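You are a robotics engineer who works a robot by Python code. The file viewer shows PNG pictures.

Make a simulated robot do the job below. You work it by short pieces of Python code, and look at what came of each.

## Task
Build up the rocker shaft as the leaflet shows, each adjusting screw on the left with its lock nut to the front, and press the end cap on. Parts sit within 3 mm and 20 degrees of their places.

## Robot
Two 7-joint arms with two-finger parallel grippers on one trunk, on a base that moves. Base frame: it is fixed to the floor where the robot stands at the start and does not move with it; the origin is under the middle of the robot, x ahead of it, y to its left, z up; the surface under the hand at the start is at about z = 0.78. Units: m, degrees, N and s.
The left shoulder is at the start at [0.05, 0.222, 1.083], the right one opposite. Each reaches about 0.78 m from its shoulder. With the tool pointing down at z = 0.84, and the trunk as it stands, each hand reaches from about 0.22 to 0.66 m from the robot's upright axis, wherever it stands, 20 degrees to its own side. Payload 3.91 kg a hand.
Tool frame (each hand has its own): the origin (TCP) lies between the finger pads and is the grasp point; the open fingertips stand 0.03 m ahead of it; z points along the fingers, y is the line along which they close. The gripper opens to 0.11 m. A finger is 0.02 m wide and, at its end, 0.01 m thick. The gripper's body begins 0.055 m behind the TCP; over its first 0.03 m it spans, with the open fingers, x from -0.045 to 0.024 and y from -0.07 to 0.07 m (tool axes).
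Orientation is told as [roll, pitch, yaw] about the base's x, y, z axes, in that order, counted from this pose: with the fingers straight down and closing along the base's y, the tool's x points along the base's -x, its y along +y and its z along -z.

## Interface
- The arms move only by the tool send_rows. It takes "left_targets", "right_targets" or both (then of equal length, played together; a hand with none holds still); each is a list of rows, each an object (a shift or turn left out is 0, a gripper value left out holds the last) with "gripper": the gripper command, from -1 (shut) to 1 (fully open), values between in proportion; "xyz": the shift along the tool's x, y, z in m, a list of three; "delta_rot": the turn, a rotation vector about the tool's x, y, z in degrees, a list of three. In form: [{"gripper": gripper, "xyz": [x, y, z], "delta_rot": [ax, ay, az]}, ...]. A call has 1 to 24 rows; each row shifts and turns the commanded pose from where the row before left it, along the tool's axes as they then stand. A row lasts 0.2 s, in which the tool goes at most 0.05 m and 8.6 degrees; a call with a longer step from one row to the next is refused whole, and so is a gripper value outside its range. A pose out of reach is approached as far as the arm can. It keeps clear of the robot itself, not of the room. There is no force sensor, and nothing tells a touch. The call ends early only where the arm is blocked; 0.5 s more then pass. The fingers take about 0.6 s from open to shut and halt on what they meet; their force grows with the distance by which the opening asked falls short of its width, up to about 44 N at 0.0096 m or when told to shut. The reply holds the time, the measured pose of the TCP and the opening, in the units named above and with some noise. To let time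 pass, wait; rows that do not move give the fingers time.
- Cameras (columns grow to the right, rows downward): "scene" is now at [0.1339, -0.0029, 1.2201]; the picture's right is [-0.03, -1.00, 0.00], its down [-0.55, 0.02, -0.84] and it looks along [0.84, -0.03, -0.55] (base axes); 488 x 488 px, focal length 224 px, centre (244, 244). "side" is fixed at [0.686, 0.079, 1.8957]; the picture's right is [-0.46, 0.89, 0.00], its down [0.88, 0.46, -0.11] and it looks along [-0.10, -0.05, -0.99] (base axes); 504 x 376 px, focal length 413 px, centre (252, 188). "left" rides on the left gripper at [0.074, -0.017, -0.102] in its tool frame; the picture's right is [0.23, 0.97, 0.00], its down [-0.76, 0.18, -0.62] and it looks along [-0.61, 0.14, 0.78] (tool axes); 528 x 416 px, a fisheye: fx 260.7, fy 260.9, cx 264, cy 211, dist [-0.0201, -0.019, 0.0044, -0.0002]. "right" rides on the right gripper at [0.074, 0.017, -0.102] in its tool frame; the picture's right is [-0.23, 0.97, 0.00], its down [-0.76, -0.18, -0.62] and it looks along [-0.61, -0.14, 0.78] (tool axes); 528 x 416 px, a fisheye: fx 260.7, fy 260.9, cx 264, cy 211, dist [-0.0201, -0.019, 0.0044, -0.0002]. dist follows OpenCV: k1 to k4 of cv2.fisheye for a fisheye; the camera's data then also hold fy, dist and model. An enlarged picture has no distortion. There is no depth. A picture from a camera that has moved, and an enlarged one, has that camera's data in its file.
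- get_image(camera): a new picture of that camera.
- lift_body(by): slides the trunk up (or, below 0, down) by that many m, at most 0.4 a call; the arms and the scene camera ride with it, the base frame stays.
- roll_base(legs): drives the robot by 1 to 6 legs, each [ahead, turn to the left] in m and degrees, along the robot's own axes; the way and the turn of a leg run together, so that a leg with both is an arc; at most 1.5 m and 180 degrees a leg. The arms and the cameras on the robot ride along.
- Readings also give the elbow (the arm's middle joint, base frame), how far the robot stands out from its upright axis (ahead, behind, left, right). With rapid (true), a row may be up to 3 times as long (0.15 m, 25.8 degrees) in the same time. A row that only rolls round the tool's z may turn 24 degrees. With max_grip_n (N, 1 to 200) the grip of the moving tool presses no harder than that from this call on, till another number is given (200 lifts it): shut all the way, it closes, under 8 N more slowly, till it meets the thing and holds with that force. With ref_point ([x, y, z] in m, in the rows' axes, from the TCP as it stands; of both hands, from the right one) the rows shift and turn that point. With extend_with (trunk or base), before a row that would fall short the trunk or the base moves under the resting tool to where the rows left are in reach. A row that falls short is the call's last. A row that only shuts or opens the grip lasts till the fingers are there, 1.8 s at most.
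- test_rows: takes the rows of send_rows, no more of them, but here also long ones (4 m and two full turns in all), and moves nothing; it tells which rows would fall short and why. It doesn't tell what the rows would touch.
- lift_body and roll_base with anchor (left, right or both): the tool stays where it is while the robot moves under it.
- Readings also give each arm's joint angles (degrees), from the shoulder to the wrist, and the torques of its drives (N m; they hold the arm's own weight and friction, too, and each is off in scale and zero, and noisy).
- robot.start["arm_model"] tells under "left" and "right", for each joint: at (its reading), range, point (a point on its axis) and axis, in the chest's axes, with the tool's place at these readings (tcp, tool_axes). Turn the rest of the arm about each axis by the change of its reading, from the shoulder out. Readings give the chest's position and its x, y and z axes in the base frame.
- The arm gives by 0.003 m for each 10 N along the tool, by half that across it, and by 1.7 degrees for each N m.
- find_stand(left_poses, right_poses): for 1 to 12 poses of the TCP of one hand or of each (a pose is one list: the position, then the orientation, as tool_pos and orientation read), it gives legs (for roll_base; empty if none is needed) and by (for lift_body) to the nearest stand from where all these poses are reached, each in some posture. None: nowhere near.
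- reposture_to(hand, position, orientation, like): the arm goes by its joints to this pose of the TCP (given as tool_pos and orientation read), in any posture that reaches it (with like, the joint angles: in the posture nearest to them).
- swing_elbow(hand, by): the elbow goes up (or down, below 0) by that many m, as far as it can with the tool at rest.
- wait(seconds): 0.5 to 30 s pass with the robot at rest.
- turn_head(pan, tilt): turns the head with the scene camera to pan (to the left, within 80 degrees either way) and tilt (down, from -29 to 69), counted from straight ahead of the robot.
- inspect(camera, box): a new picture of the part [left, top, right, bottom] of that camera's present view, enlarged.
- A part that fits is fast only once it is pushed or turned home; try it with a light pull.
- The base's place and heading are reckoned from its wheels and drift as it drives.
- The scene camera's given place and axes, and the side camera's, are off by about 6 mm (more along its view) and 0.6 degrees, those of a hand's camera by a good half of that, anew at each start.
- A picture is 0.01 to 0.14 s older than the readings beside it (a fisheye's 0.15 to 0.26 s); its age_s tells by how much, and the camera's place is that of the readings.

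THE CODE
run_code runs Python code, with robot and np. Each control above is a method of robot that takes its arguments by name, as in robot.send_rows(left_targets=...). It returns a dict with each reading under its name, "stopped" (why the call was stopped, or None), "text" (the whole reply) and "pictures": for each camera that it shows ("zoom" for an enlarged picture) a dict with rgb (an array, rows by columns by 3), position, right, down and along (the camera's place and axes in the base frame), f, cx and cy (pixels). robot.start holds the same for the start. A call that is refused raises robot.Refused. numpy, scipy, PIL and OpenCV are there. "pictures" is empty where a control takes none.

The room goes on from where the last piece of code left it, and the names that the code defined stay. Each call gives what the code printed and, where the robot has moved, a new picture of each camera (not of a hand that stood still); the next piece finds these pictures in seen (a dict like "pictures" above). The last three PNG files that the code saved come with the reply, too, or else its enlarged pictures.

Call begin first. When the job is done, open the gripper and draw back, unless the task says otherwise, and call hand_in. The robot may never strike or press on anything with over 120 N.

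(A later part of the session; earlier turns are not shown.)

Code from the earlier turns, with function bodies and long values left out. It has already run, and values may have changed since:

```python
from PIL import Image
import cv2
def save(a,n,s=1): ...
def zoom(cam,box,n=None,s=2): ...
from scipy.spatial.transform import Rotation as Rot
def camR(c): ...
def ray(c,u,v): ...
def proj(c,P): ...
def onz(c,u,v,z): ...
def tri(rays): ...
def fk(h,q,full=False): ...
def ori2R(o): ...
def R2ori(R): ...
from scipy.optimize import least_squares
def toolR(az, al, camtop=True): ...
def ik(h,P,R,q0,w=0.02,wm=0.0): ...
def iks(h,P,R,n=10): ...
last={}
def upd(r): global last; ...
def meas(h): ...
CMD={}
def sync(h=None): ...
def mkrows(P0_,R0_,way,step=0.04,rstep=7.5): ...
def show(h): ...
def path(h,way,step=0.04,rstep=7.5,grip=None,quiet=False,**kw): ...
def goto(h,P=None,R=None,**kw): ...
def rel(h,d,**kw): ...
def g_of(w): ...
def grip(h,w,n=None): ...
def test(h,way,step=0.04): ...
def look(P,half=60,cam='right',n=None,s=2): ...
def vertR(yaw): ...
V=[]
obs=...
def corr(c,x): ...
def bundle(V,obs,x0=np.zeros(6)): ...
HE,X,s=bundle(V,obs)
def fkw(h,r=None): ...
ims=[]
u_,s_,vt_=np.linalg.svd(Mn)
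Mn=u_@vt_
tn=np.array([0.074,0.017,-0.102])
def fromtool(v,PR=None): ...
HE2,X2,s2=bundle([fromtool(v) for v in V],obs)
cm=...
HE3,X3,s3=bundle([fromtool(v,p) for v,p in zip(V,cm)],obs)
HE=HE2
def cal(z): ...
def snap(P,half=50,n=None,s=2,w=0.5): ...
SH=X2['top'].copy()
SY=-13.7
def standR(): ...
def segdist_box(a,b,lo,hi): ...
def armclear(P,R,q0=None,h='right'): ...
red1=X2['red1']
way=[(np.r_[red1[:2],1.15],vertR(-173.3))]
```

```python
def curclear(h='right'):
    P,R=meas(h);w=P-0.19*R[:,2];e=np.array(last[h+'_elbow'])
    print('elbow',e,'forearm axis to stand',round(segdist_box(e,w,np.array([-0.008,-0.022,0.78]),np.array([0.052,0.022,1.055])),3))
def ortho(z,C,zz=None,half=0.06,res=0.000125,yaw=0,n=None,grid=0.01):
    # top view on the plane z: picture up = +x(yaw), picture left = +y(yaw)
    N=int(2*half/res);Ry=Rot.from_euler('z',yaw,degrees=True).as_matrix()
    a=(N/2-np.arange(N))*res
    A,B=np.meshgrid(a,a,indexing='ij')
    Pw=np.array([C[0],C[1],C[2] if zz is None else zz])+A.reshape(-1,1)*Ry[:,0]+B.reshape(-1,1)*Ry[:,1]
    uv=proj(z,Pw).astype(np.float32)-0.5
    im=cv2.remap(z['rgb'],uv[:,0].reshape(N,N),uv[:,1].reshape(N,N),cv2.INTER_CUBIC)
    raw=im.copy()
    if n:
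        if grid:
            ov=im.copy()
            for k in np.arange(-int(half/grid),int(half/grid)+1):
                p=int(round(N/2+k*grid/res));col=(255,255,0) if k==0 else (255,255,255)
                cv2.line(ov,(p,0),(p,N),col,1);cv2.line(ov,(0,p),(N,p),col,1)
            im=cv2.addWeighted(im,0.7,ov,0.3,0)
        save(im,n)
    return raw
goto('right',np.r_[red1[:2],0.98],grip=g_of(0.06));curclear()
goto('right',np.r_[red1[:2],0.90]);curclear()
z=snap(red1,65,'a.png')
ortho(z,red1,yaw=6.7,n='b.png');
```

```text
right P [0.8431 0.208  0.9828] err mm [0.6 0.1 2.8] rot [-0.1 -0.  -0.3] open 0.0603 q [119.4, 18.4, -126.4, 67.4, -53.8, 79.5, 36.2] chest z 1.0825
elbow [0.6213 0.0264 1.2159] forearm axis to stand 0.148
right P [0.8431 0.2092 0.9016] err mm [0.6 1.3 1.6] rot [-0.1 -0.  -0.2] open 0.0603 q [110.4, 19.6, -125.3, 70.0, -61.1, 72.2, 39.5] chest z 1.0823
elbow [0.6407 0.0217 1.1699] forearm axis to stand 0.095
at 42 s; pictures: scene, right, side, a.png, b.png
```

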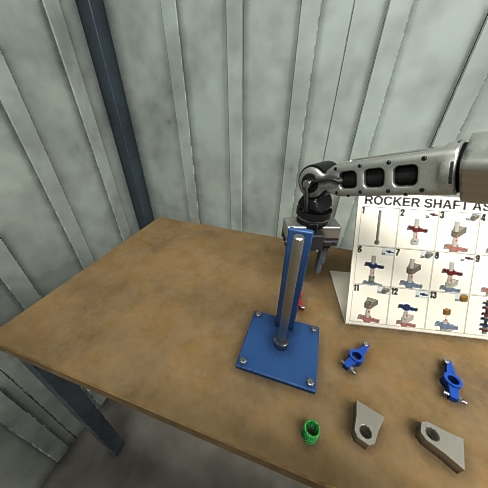

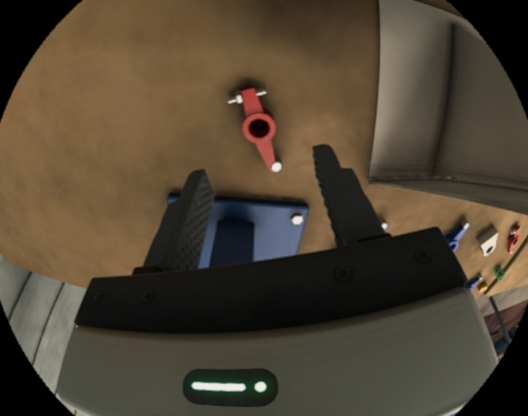

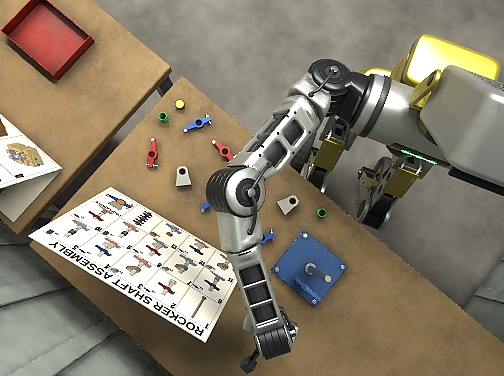

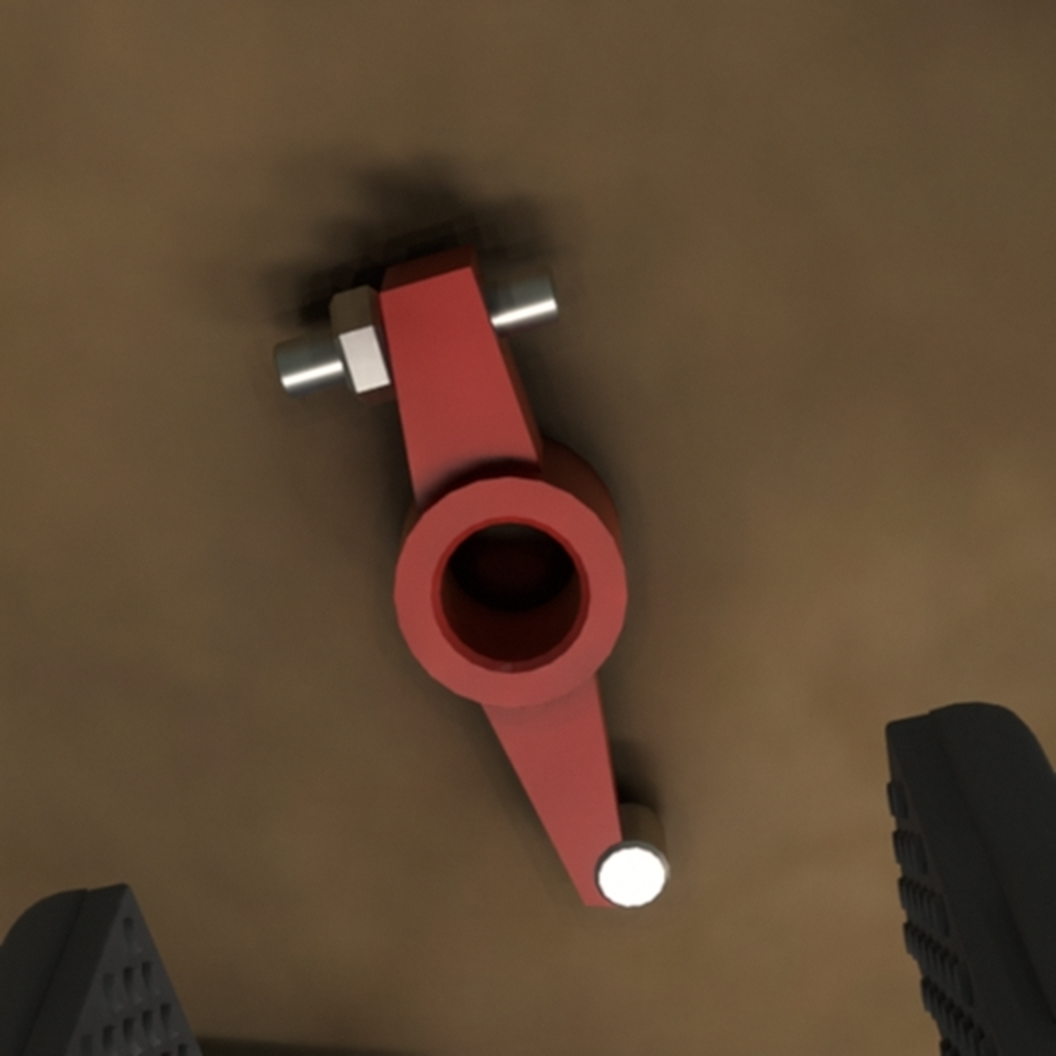

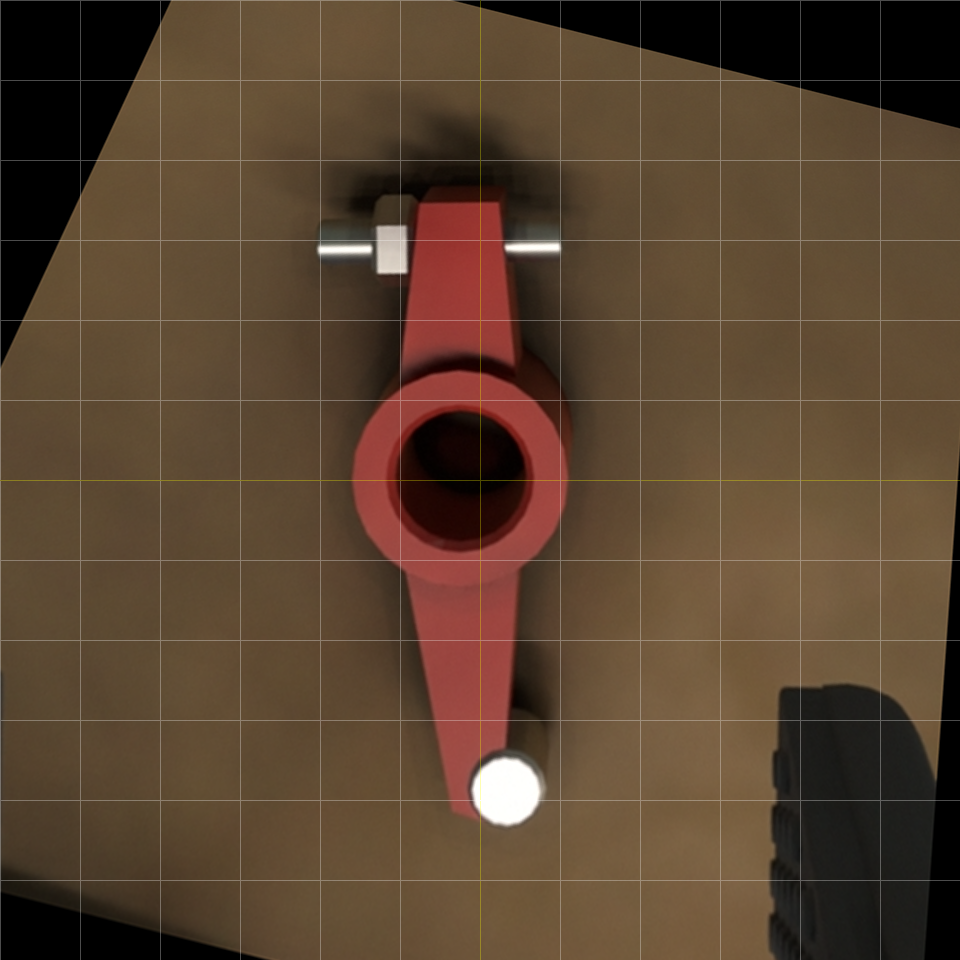

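```python
def drawpoly(im,z,Pw,col,s=2,closed=True):
    uv=proj(z,np.array(Pw))*s-0.5
    cv2.polylines(im,[np.round(uv*16).astype(np.int32)],closed,col,1,cv2.LINE_AA,4)
def big(z,s=2,gain=1): return np.ascontiguousarray(np.clip(np.array(Image.fromarray(z['rgb']).resize((z['rgb'].shape[1]*s,z['rgb'].shape[0]*s),Image.LANCZOS)).astype(float)*gain,0,255).astype(np.uint8))
def fingers(im,z,w):
    P,R=z['tool']
    for sg in (1,-1):
        drawpoly(im,z,[P+R@np.array([x,sg*w/2,zz]) for x,zz in ((0.01,-0.04),(0.01,0.03),(-0.01,0.03),(-0.01,-0.04))],(255,255,0))
P,R=meas('right')
zf=snap(P+R@np.array([0,0,0.0]),115)
im=big(zf,2,2.2);fingers(im,zf,last['right_opening']);save(im,'a.png')
```

```text
at 43 s; pictures: scene, side, a.png
```

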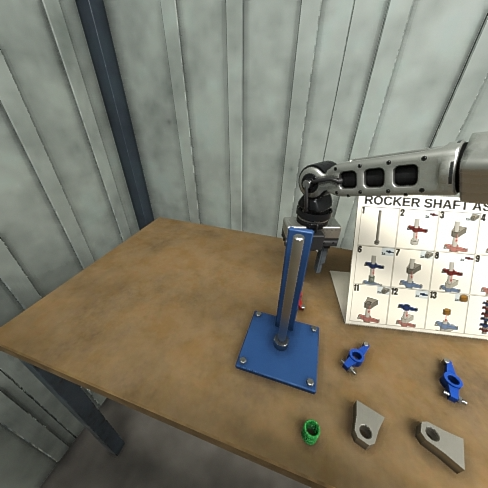

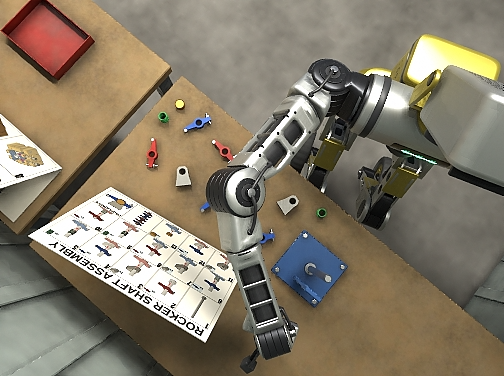

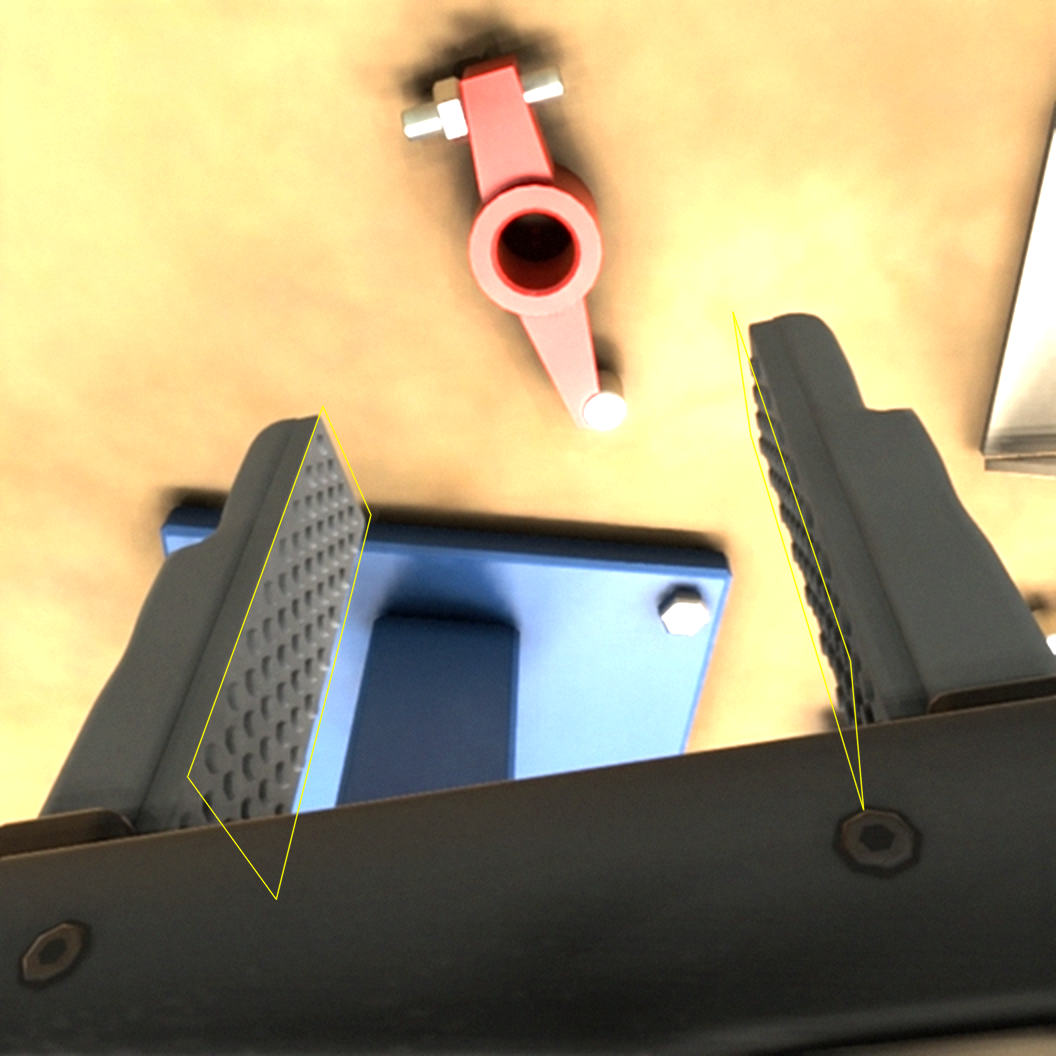

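```python
from scipy.ndimage import map_coordinates,gaussian_filter1d,gaussian_filter
def sample(z,Pw):
    uv=proj(z,Pw)-0.5;im=z['rgb'].astype(np.float32)
    return np.stack([map_coordinates(im[...,k],[uv[:,1],uv[:,0]],order=1,mode='nearest') for k in range(3)],1)
def fitcircle(z,C,r0,search=0.0035,iters=(0.0035,0.0015,0.0008),sign=0,ang=None,fixr=False,Rn=np.eye(3),coarse=True,verbose=True):
    C=np.array(C,float);r=r0
    th=np.radians(np.arange(0,360,4.)) if ang is None else np.radians(ang)
    D=np.stack([np.cos(th),np.sin(th),0*th],1)@Rn.T
    def gradm(Pa,Pb):
        d=sample(z,Pb)-sample(z,Pa)
        m=np.linalg.norm(d,axis=1)
        return m if sign==0 else m*(np.sign(d.sum(1))==sign)
    if coarse:
        g=np.arange(-search,search+1e-9,0.0003);A,B=np.meshgrid(g,g);O=A.reshape(-1,1)*Rn[:,0]+B.reshape(-1,1)*Rn[:,1]
        Pa=(C+O[:,None]+D[None]*(r-0.0004)).reshape(-1,3);Pb=(C+O[:,None]+D[None]*(r+0.0004)).reshape(-1,3)
        sc=np.sqrt(gradm(Pa,Pb)).reshape(len(O),-1).mean(1);C=C+O[sc.argmax()]
        iters=(0.0007,0.0005)
    for w in iters:
        rr=r+np.linspace(-w,w,41)
        Pa=(C+D[:,None]*(rr[None,:,None]-0.00015)).reshape(-1,3);Pb=(C+D[:,None]*(rr[None,:,None]+0.00015)).reshape(-1,3)
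        G=gaussian_filter1d(gradm(Pa,Pb).reshape(len(th),-1),1.5,axis=1)
        re=rr[G.argmax(1)];wt=np.sqrt(np.minimum(G.max(1)/max(np.median(G.max(1)),1e-6),1))
        E=np.stack([np.cos(th),np.sin(th)],1)*re[:,None]
        s=least_squares(lambda p:wt*(np.linalg.norm(E-p[:2],axis=1)-(r0 if fixr else p[2]))*1000,[0,0,r],loss='cauchy',f_scale=0.1,x_scale=0.001)
        C=C+Rn[:,:2]@s.x[:2];r=r0 if fixr else s.x[2]
    if verbose: print('circle',C,'dia mm %.2f'%(2000*r),'mad %.2f'%np.median(np.abs(s.fun)))
    return C,r
def circ(C,r,Rn=np.eye(3)):
    th=np.linspace(0,2*np.pi,72);return np.array(C)+r*np.stack([np.cos(th),np.sin(th),0*th],1)@Rn.T
C1,r1=fitcircle(z,red1,0.0091,sign=1);fitcircle(z,C1,0.0134,search=0.001)
def settle(h,P,R=None,tol=0.0005,n=3):
    # nudge the command till the measured pose is the wanted one
    for i in range(n):
        Pm,Rm=meas(h);e=np.array(P)-Pm
        dR=np.eye(3) if R is None else R@Rm.T
        if np.linalg.norm(e)<tol and np.degrees(Rot.from_matrix(dR).magnitude())<0.3: break
        goto(h,CMD[h][0]+e,dR@CMD[h][1],quiet=True)
    print('at',meas(h)[0],'off',np.round((meas(h)[0]-P)*1000,1),'cmd-meas',np.round((CMD[h][0]-meas(h)[0])*1000,1))
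goto('right',np.r_[C1[:2],0.845],grip=g_of(0.05));curclear()
zb=snap(C1,75)
C2,r2=fitcircle(zb,C1,0.0091,sign=1);fitcircle(zb,C2,0.0134,search=0.001)
print(tri([(v['position'],(c-v['position'])/np.linalg.norm(c-v['position'])) for v,c in ((z,C1),(zb,C2))]))
im=big(zb);drawpoly(im,zb,circ(C2,r2),(255,255,0));fingers(im,zb,last['right_opening']);save(im,'a.png')
```

```text
circle [0.842  0.2104 0.8005] dia mm 17.67 mad 0.11
circle [0.8424 0.2105 0.8005] dia mm 26.84 mad 0.03
right P [0.844  0.2111 0.8454] err mm [2.  0.7 0.4] rot [-0.1 -0.1 -0.2] open 0.0503 q [104.4, 18.6, -126.7, 69.2, -63.9, 66.6, 40.4] chest z 1.0823
elbow [0.6474 0.0275 1.142 ] forearm axis to stand 0.079
circle [0.8448 0.2099 0.8005] dia mm 17.80 mad 0.21
circle [0.8444 0.2093 0.8005] dia mm 26.40 mad 0.24
(array([0.8338, 0.2117, 0.7782]), [0.00018691123532068451, 0.00018691123532075415])
at 44 s; pictures: scene, right, side, a.png
```

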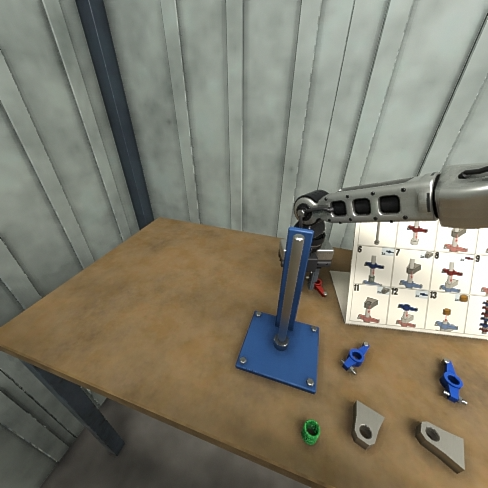

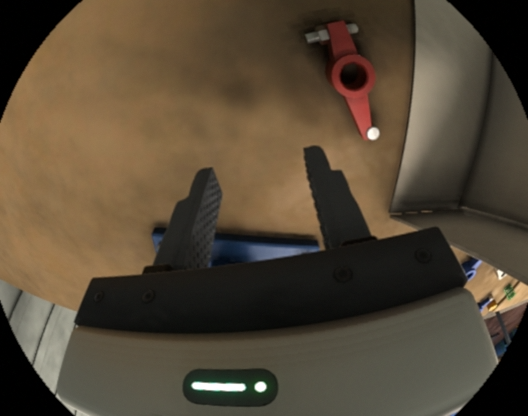

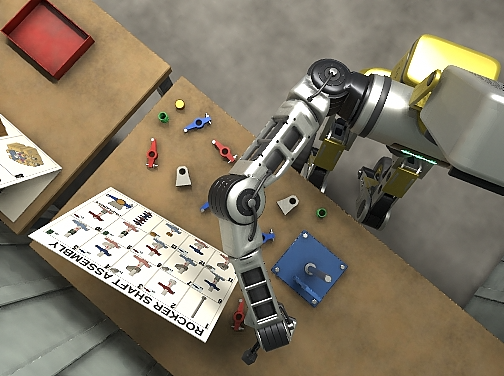

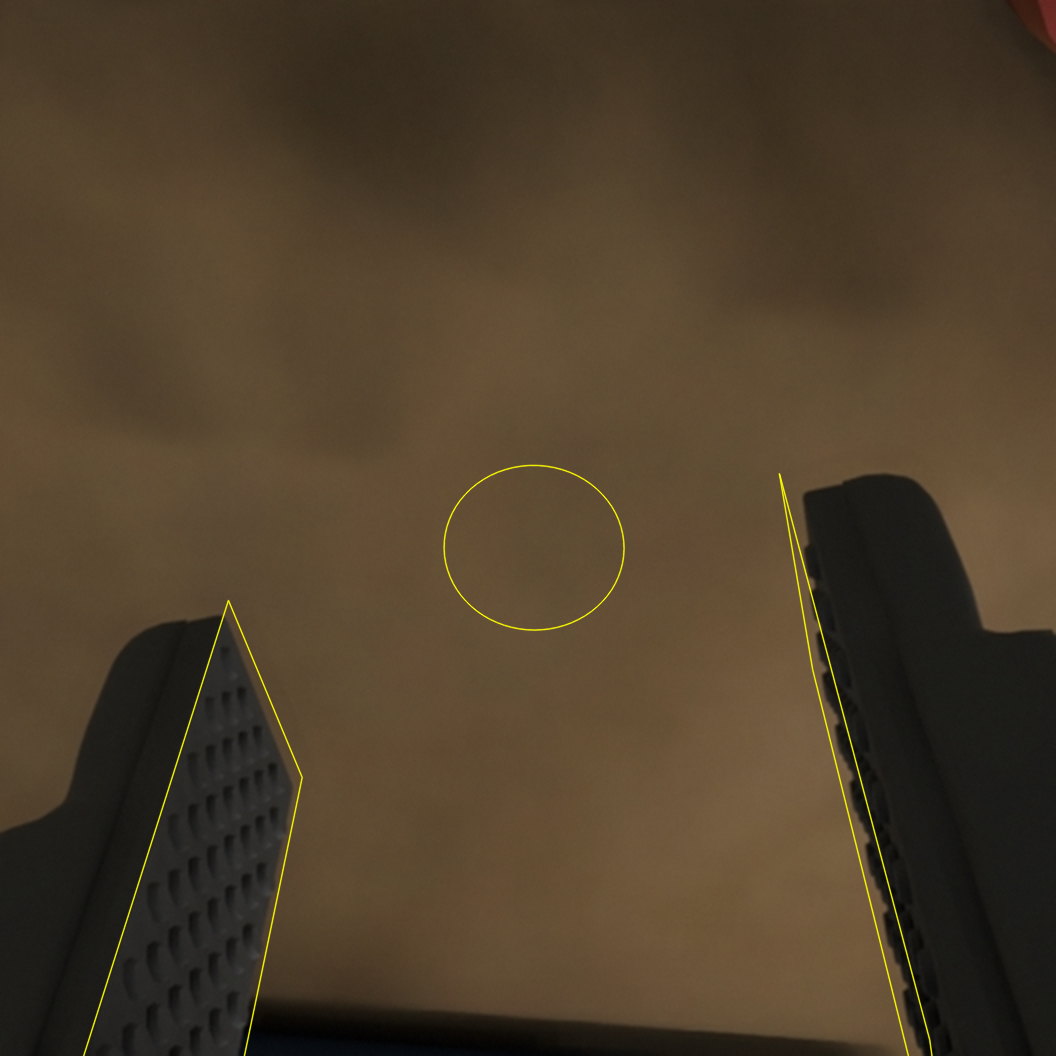

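```python
print(last['text'])
c=dict(seen['right']);c['tool']=meas('right');c=cal(c)
pr=onz(c,353,72,0.8005);print('red1 now',pr,'pad',onz(c,373,133,0.798))
goto('right',np.r_[C1[:2],0.90]);curclear()
z=snap(pr,90,'a.png')
ortho(z,pr,yaw=0,half=0.08,res=0.00016,n='b.png')
zs2=zoom('side',[130,85,370,355],'c.png',2)
```

```text
time_s: 44.3
left_tool_pos: [0.4347, 0.7912, 1.193]
left_orientation: [0.0, -0.2, 36.3]
left_opening: 0.1099
left_joint angles: [36.7, 132.7, -12.1, 95.2, 129.9, -114.0, 25.4]
left_joint torques: [0.65, 7.79, 4.57, -2.92, -0.1, 0.02, 0.01]
left_elbow: [0.1822, 0.7299, 1.2521]
right_tool_pos: [0.8439, 0.2108, 0.8457]
right_orientation: [0.1, 0.1, -173.5]
right_opening: 0.0503
right_joint angles: [104.5, 18.6, -126.7, 69.3, -63.9, 66.6, 40.4]
right_joint torques: [16.1, -0.59, 5.94, -1.68, 0.14, 0.12, -0.04]
right_elbow: [0.6474, 0.0275, 1.142]
trunk travel left (down, up): [-0.324, 0.158]
robot x, y, heading: [0.2821, 0.2887, 6.1]
stands out: [0.647, 0.293, 0.546, 0.377]
chest position: [0.2853, 0.2922, 1.0823]
chest axes: [[0.9941, 0.1083, 0.0], [-0.1083, 0.9941, 0.0], [0.0, 0.0, 1.0]]
head pan, tilt: [0.0, 33.0]
red1 now [0.8942 0.1511 0.8005] pad [0.8536 0.1366 0.798 ]
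right P [0.8403 0.209  0.9004] err mm [-1.7 -1.4  0.4] rot [-0.1 -0.2 -0.3] open 0.0503 q [110.2, 20.1, -124.5, 71.0, -62.0, 72.2, 40.4] chest z 1.0823
elbow [0.6375 0.0225 1.1699] forearm axis to stand 0.092
at 46 s; pictures: scene, right, side, a.png, b.png, c.png
```

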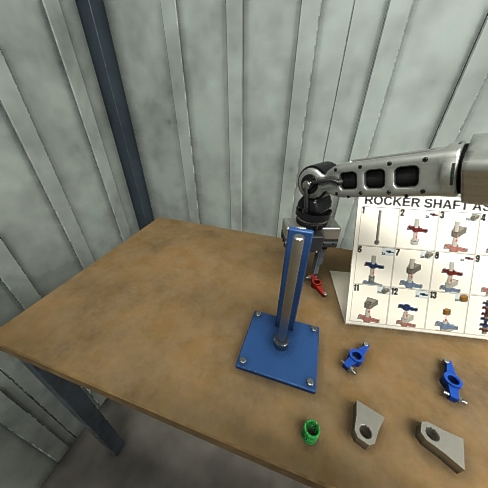

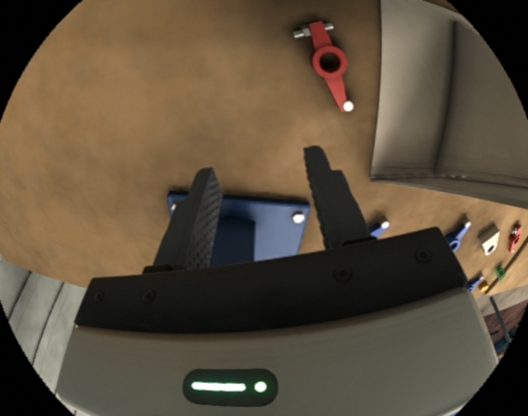

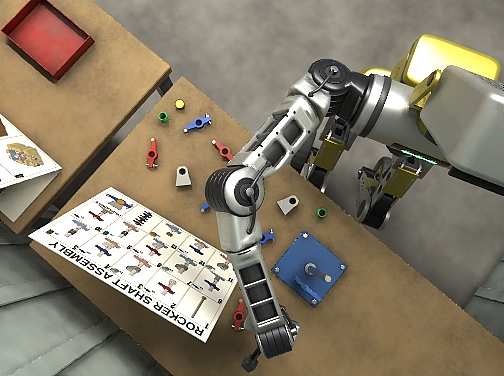

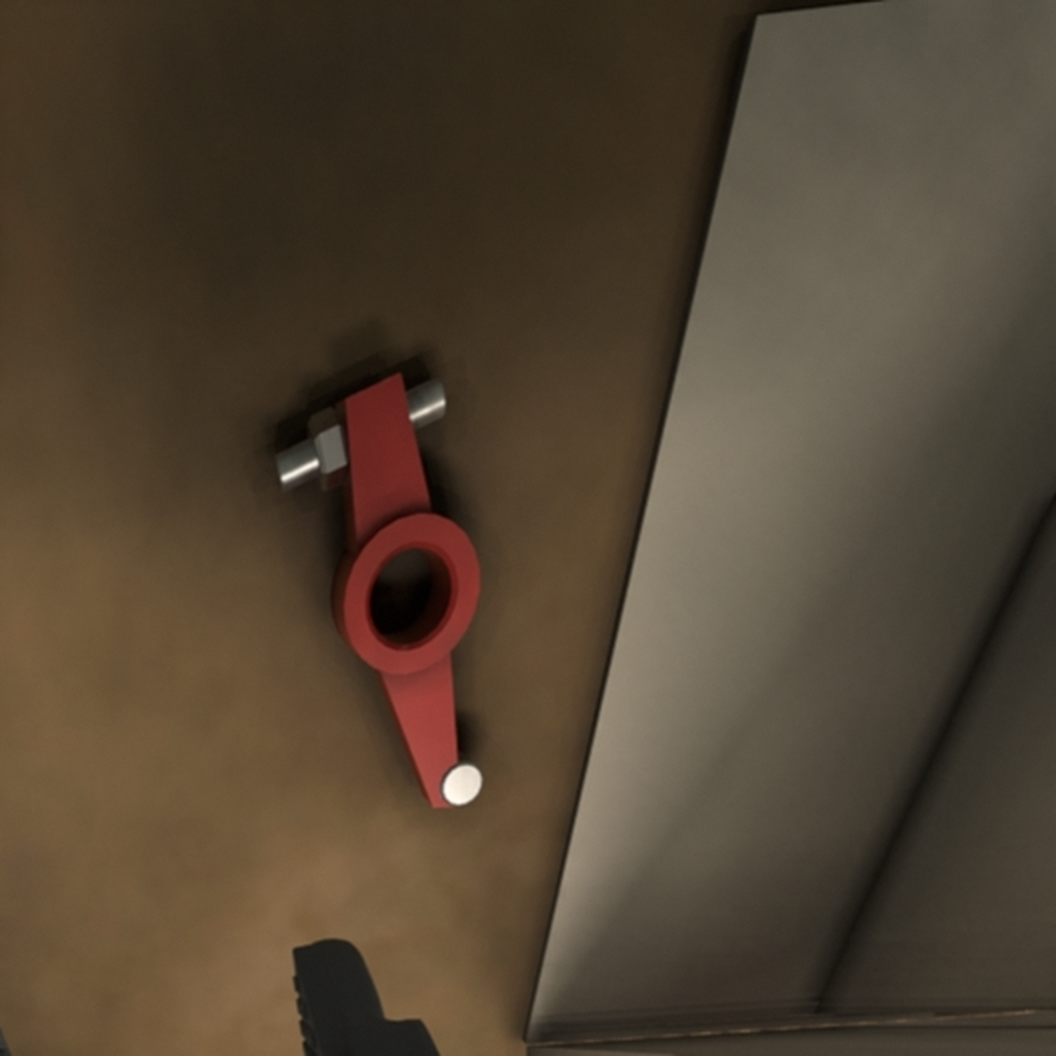

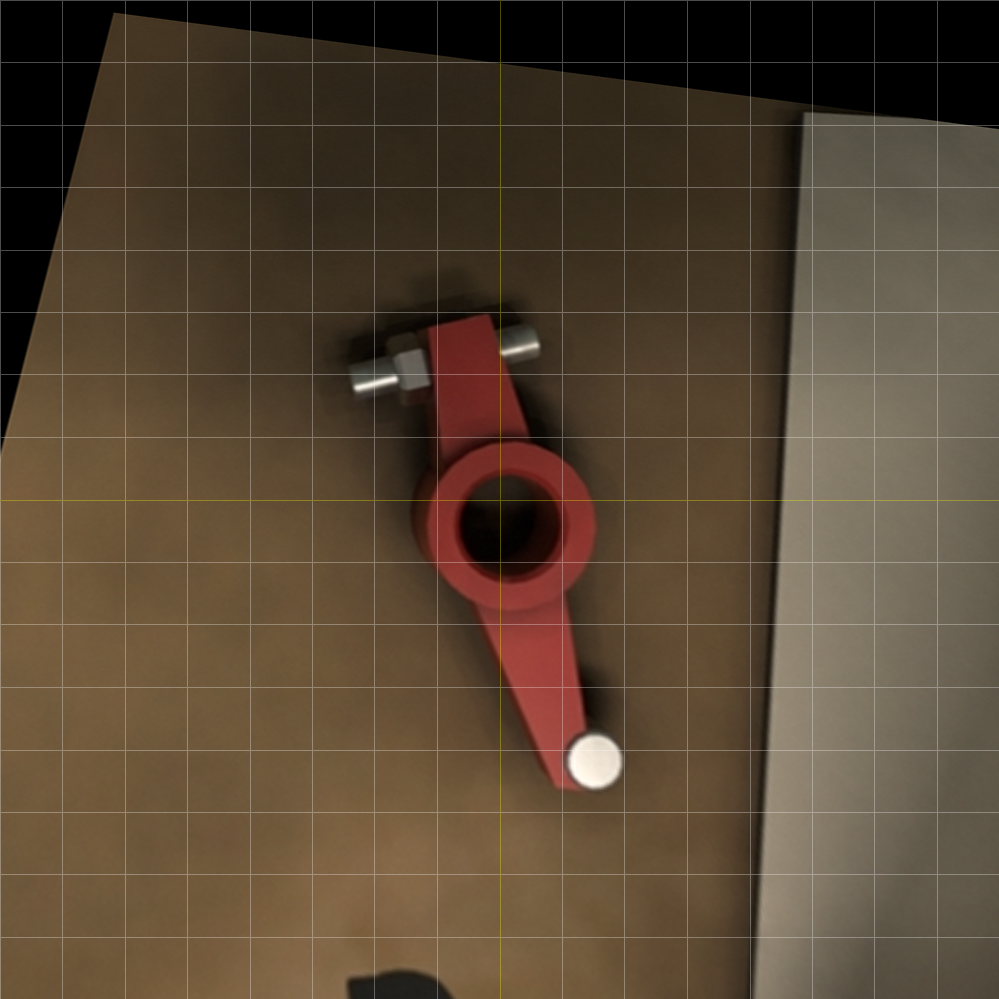

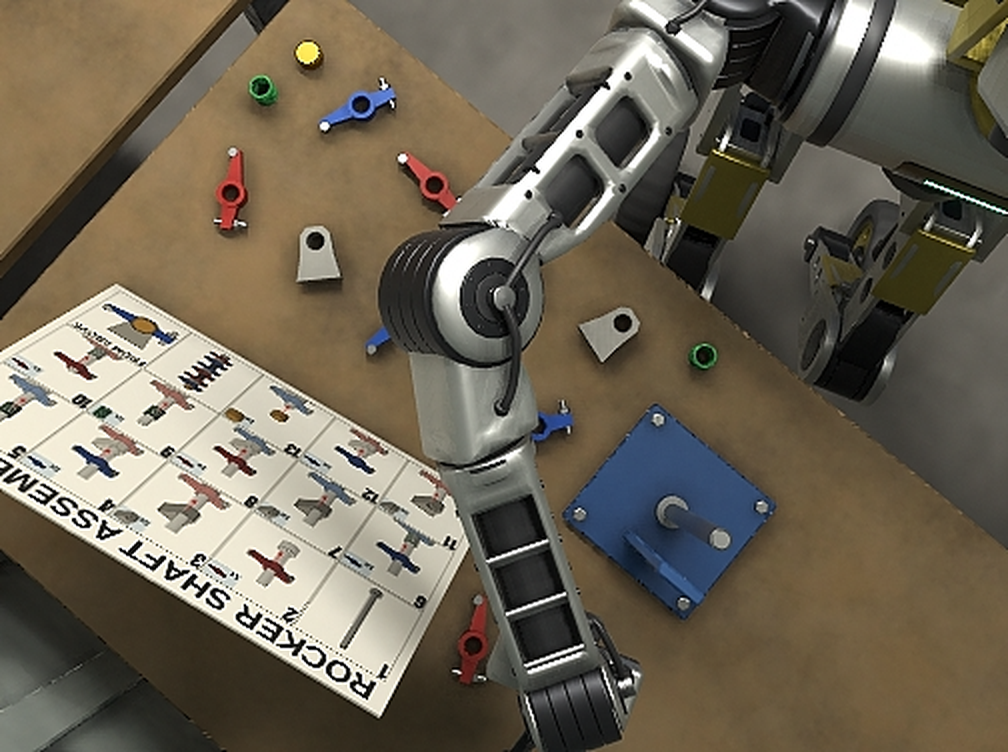

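```python
Cn,_=fitcircle(z,pr+[-0.004,-0.002,0],0.0134,search=0.002)
ax=12.0;u=np.array([np.cos(np.radians(ax)),np.sin(np.radians(ax)),0]);v_=np.array([-u[1],u[0],0])
Rg=toolR(ax-90,18,camtop=False)
G=Cn-0.004*u-0.003*v_;G[2]=0.791      # point between the pads
def tcp_for(G,R,tipz):
    # finger centre line through G, lowest fingertip corner at tipz
    zc=tipz+0.01*abs(R[2,0]);t=(G[2]-zc)/(-R[2,2])
    return G+R[:,2]*t-0.03*R[:,2]
Pg=tcp_for(G,Rg,0.784);print(Pg)
for dz in (0.08,0.04,0): armclear(Pg+[0,0,dz],Rg)
way=[(np.array([0.87,0.195,0.90]),vertR(-173.3)),(np.array([0.87,0.195,0.90]),vertR(-120)),(Pg+[0,0.012,0.07],Rg)]
test('right',way+[(Pg,Rg)])
path('right',way);curclear()
grip('right',0.10)
z=snap(Cn,90,'a.png')
zs2=zoom('side',[190,240,340,376],'c.png',2)
```

```text
circle [0.89   0.1493 0.8005] dia mm 26.88 mad 0.04
[0.8851 0.1534 0.8156]
q [ 104.   16. -121.   58.  -80.   84.  -58.] e 0.0 elbow [0.6492 0.0401 1.1411] forearm axis to stand 0.099
q [  99.   16. -122.   57.  -82.   81.  -57.] e 0.0 elbow [0.6531 0.0432 1.1198] forearm axis to stand 0.09
q [  95.   15. -122.   55.  -83.   77.  -57.] e 0.0 elbow [0.6557 0.0491 1.0966] forearm axis to stand 0.089
every row is in reach
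right P [0.8865 0.1645 0.8851] err mm [ 1.4 -0.9 -0.5] rot [0.1 0.3 0.2] open 0.0503 q [103.3, 13.5, -123.2, 55.8, -77.0, 83.0, -58.6] chest z 1.0804
elbow [0.6517 0.0574 1.1378] forearm axis to stand 0.089
opening 0.1
at 51 s; pictures: scene, right, side, a.png, c.png
```

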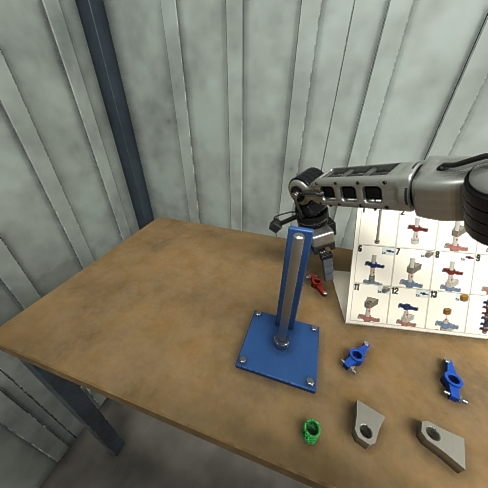

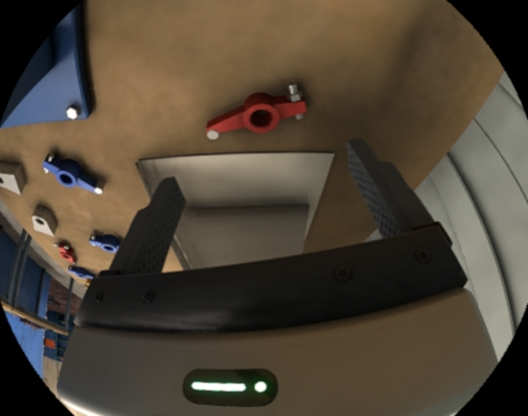

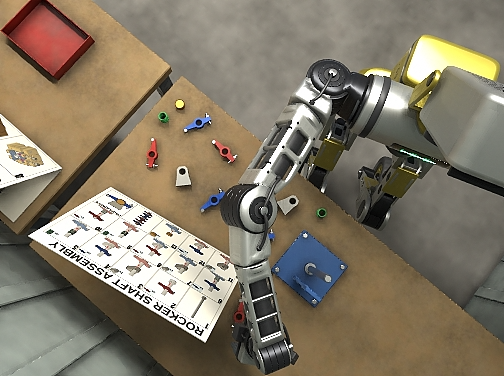

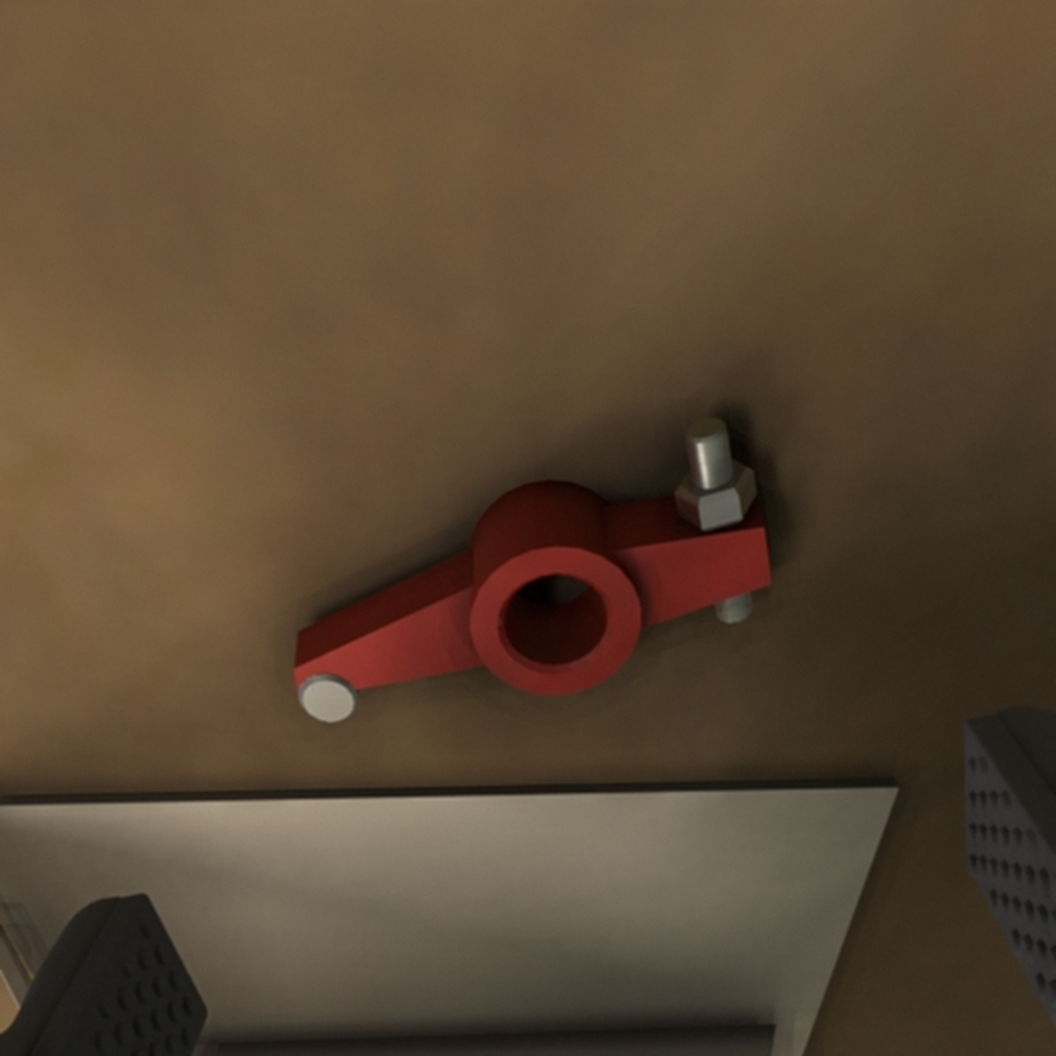

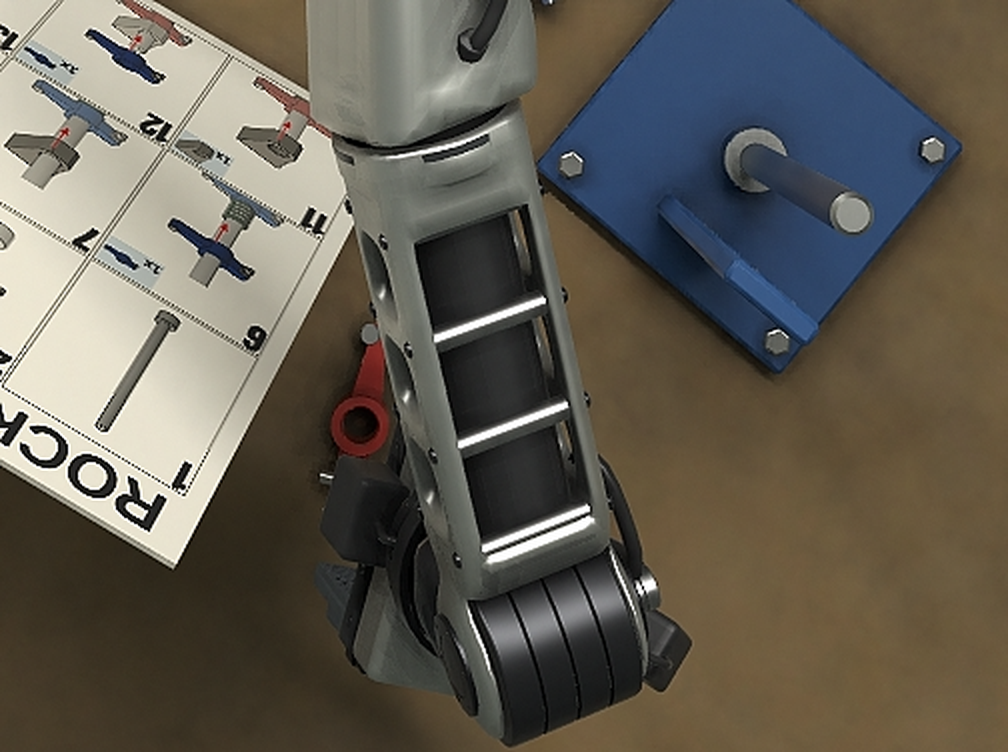

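```python
def fitD(z,C,dia,**kw):
    # fit, then slide along the line of sight till the size is the known one
    C,r=fitcircle(z,C,dia/2,**kw);o=z['position']
    return o+(C-o)*dia/(2*r)
HUB=0.0269
Cm,_=fitcircle(z,Cn,0.0134,search=0.005);print(fitD(z,Cm,HUB,search=0.001))
G=Cm-0.004*u-0.002*v_;G[2]=0.791
Pg=tcp_for(G,Rg,0.785)
goto('right',Pg+[0,0,0.025]);curclear()
zb=snap(Cm,110);Cb=fitD(zb,Cm,HUB,search=0.005);print(Cb)
im=big(zb,2,1.5);drawpoly(im,zb,circ(Cb,HUB/2),(255,255,0));fingers(im,zb,last['right_opening']);save(im,'a.png')
P,R=meas('right');print('hub top in tool',R.T@(Cb-P))
```

```text
circle [0.8928 0.1507 0.8005] dia mm 26.95 mad 0.06
circle [0.8928 0.1507 0.8005] dia mm 26.95 mad 0.06
[0.8928 0.1509 0.8008]
right P [0.8873 0.1569 0.8413] err mm [-0.3  0.8 -0.3] rot [0.  0.3 0.1] open 0.1 q [98.6, 13.9, -124.3, 54.6, -79.1, 78.8, -58.3] chest z 1.0804
elbow [0.6555 0.0542 1.1121] forearm axis to stand 0.086
circle [0.8916 0.1523 0.8005] dia mm 27.00 mad 0.06
[0.8916 0.1527 0.8009]
hub top in tool [0.0076 0.0034 0.0402]
at 52 s; pictures: scene, right, side, a.png
```

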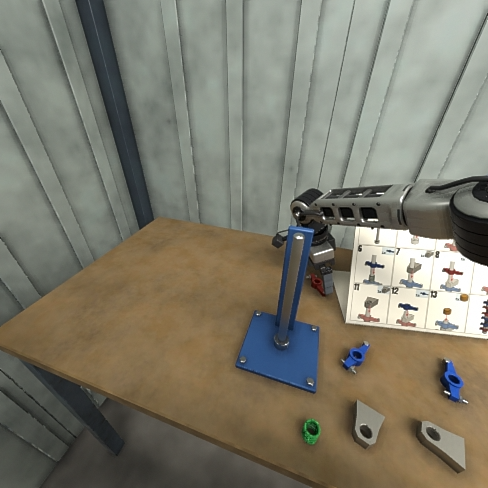

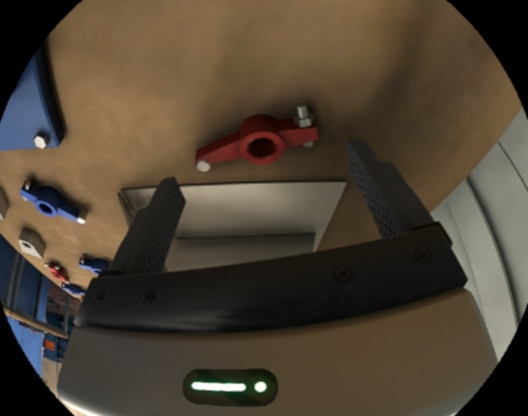

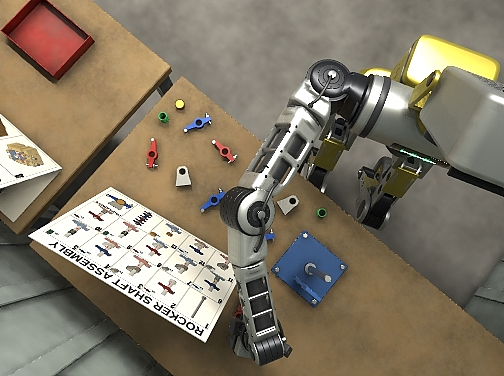

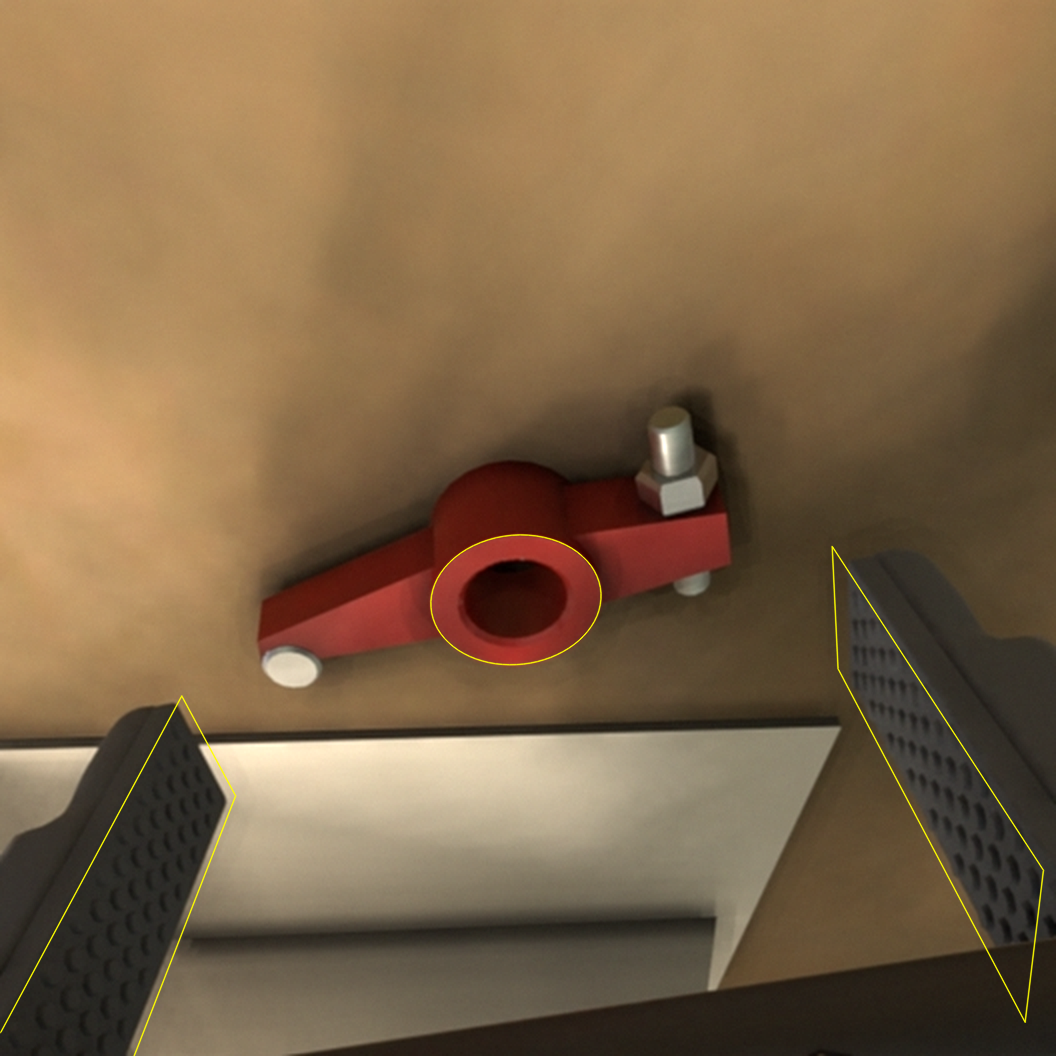

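```python
G=Cb-0.004*u-0.002*v_;G[2]=0.791
Pg=tcp_for(G,Rg,0.7835)
goto('right',Pg,step=0.012);curclear()
grip('right',0.0,25)
zb=snap(Cb,110);Cg=fitD(zb,Cb,HUB,search=0.005);print(Cg)
P,R=meas('right');inh=R.T@(Cg-P);print('hub top in tool',inh)
if last['right_opening']>0.07:
    rel('right',[0,0.012,0.04],step=0.02)
P,R=meas('right')
zb=snap(P+R@inh,110);Cg=fitD(zb,P+R@inh,HUB,search=0.005);P,R=meas('right');print('hub top in tool',R.T@(Cg-P))
im=big(zb,2,1.5);drawpoly(im,zb,circ(Cg,HUB/2),(255,255,0));save(im,'a.png')
```

```text
right P [0.8863 0.1573 0.8145] err mm [-0.1 -0.3 -0.6] rot [0.  0.3 0.1] open 0.1 q [95.8, 13.2, -124.8, 53.6, -80.1, 76.6, -57.6] chest z 1.0804
elbow [0.6563 0.0565 1.0958] forearm axis to stand 0.085
opening 0.079
circle [0.8946 0.1535 0.8009] dia mm 26.82 mad 0.06
[0.8946 0.1532 0.8006]
hub top in tool [-0.0013  0.0064  0.0158]
right P [0.8871 0.1694 0.8541] err mm [ 0.7 -0.2 -1. ] rot [0.1 0.3 0.1] open 0.079 q [99.5, 12.5, -123.1, 53.9, -78.8, 80.9, -58.0] chest z 1.0804
circle [0.8945 0.1651 0.8394] dia mm 26.79 mad 0.04
hub top in tool [-0.0013  0.0064  0.0158]
at 56 s; pictures: scene, right, side, a.png
```

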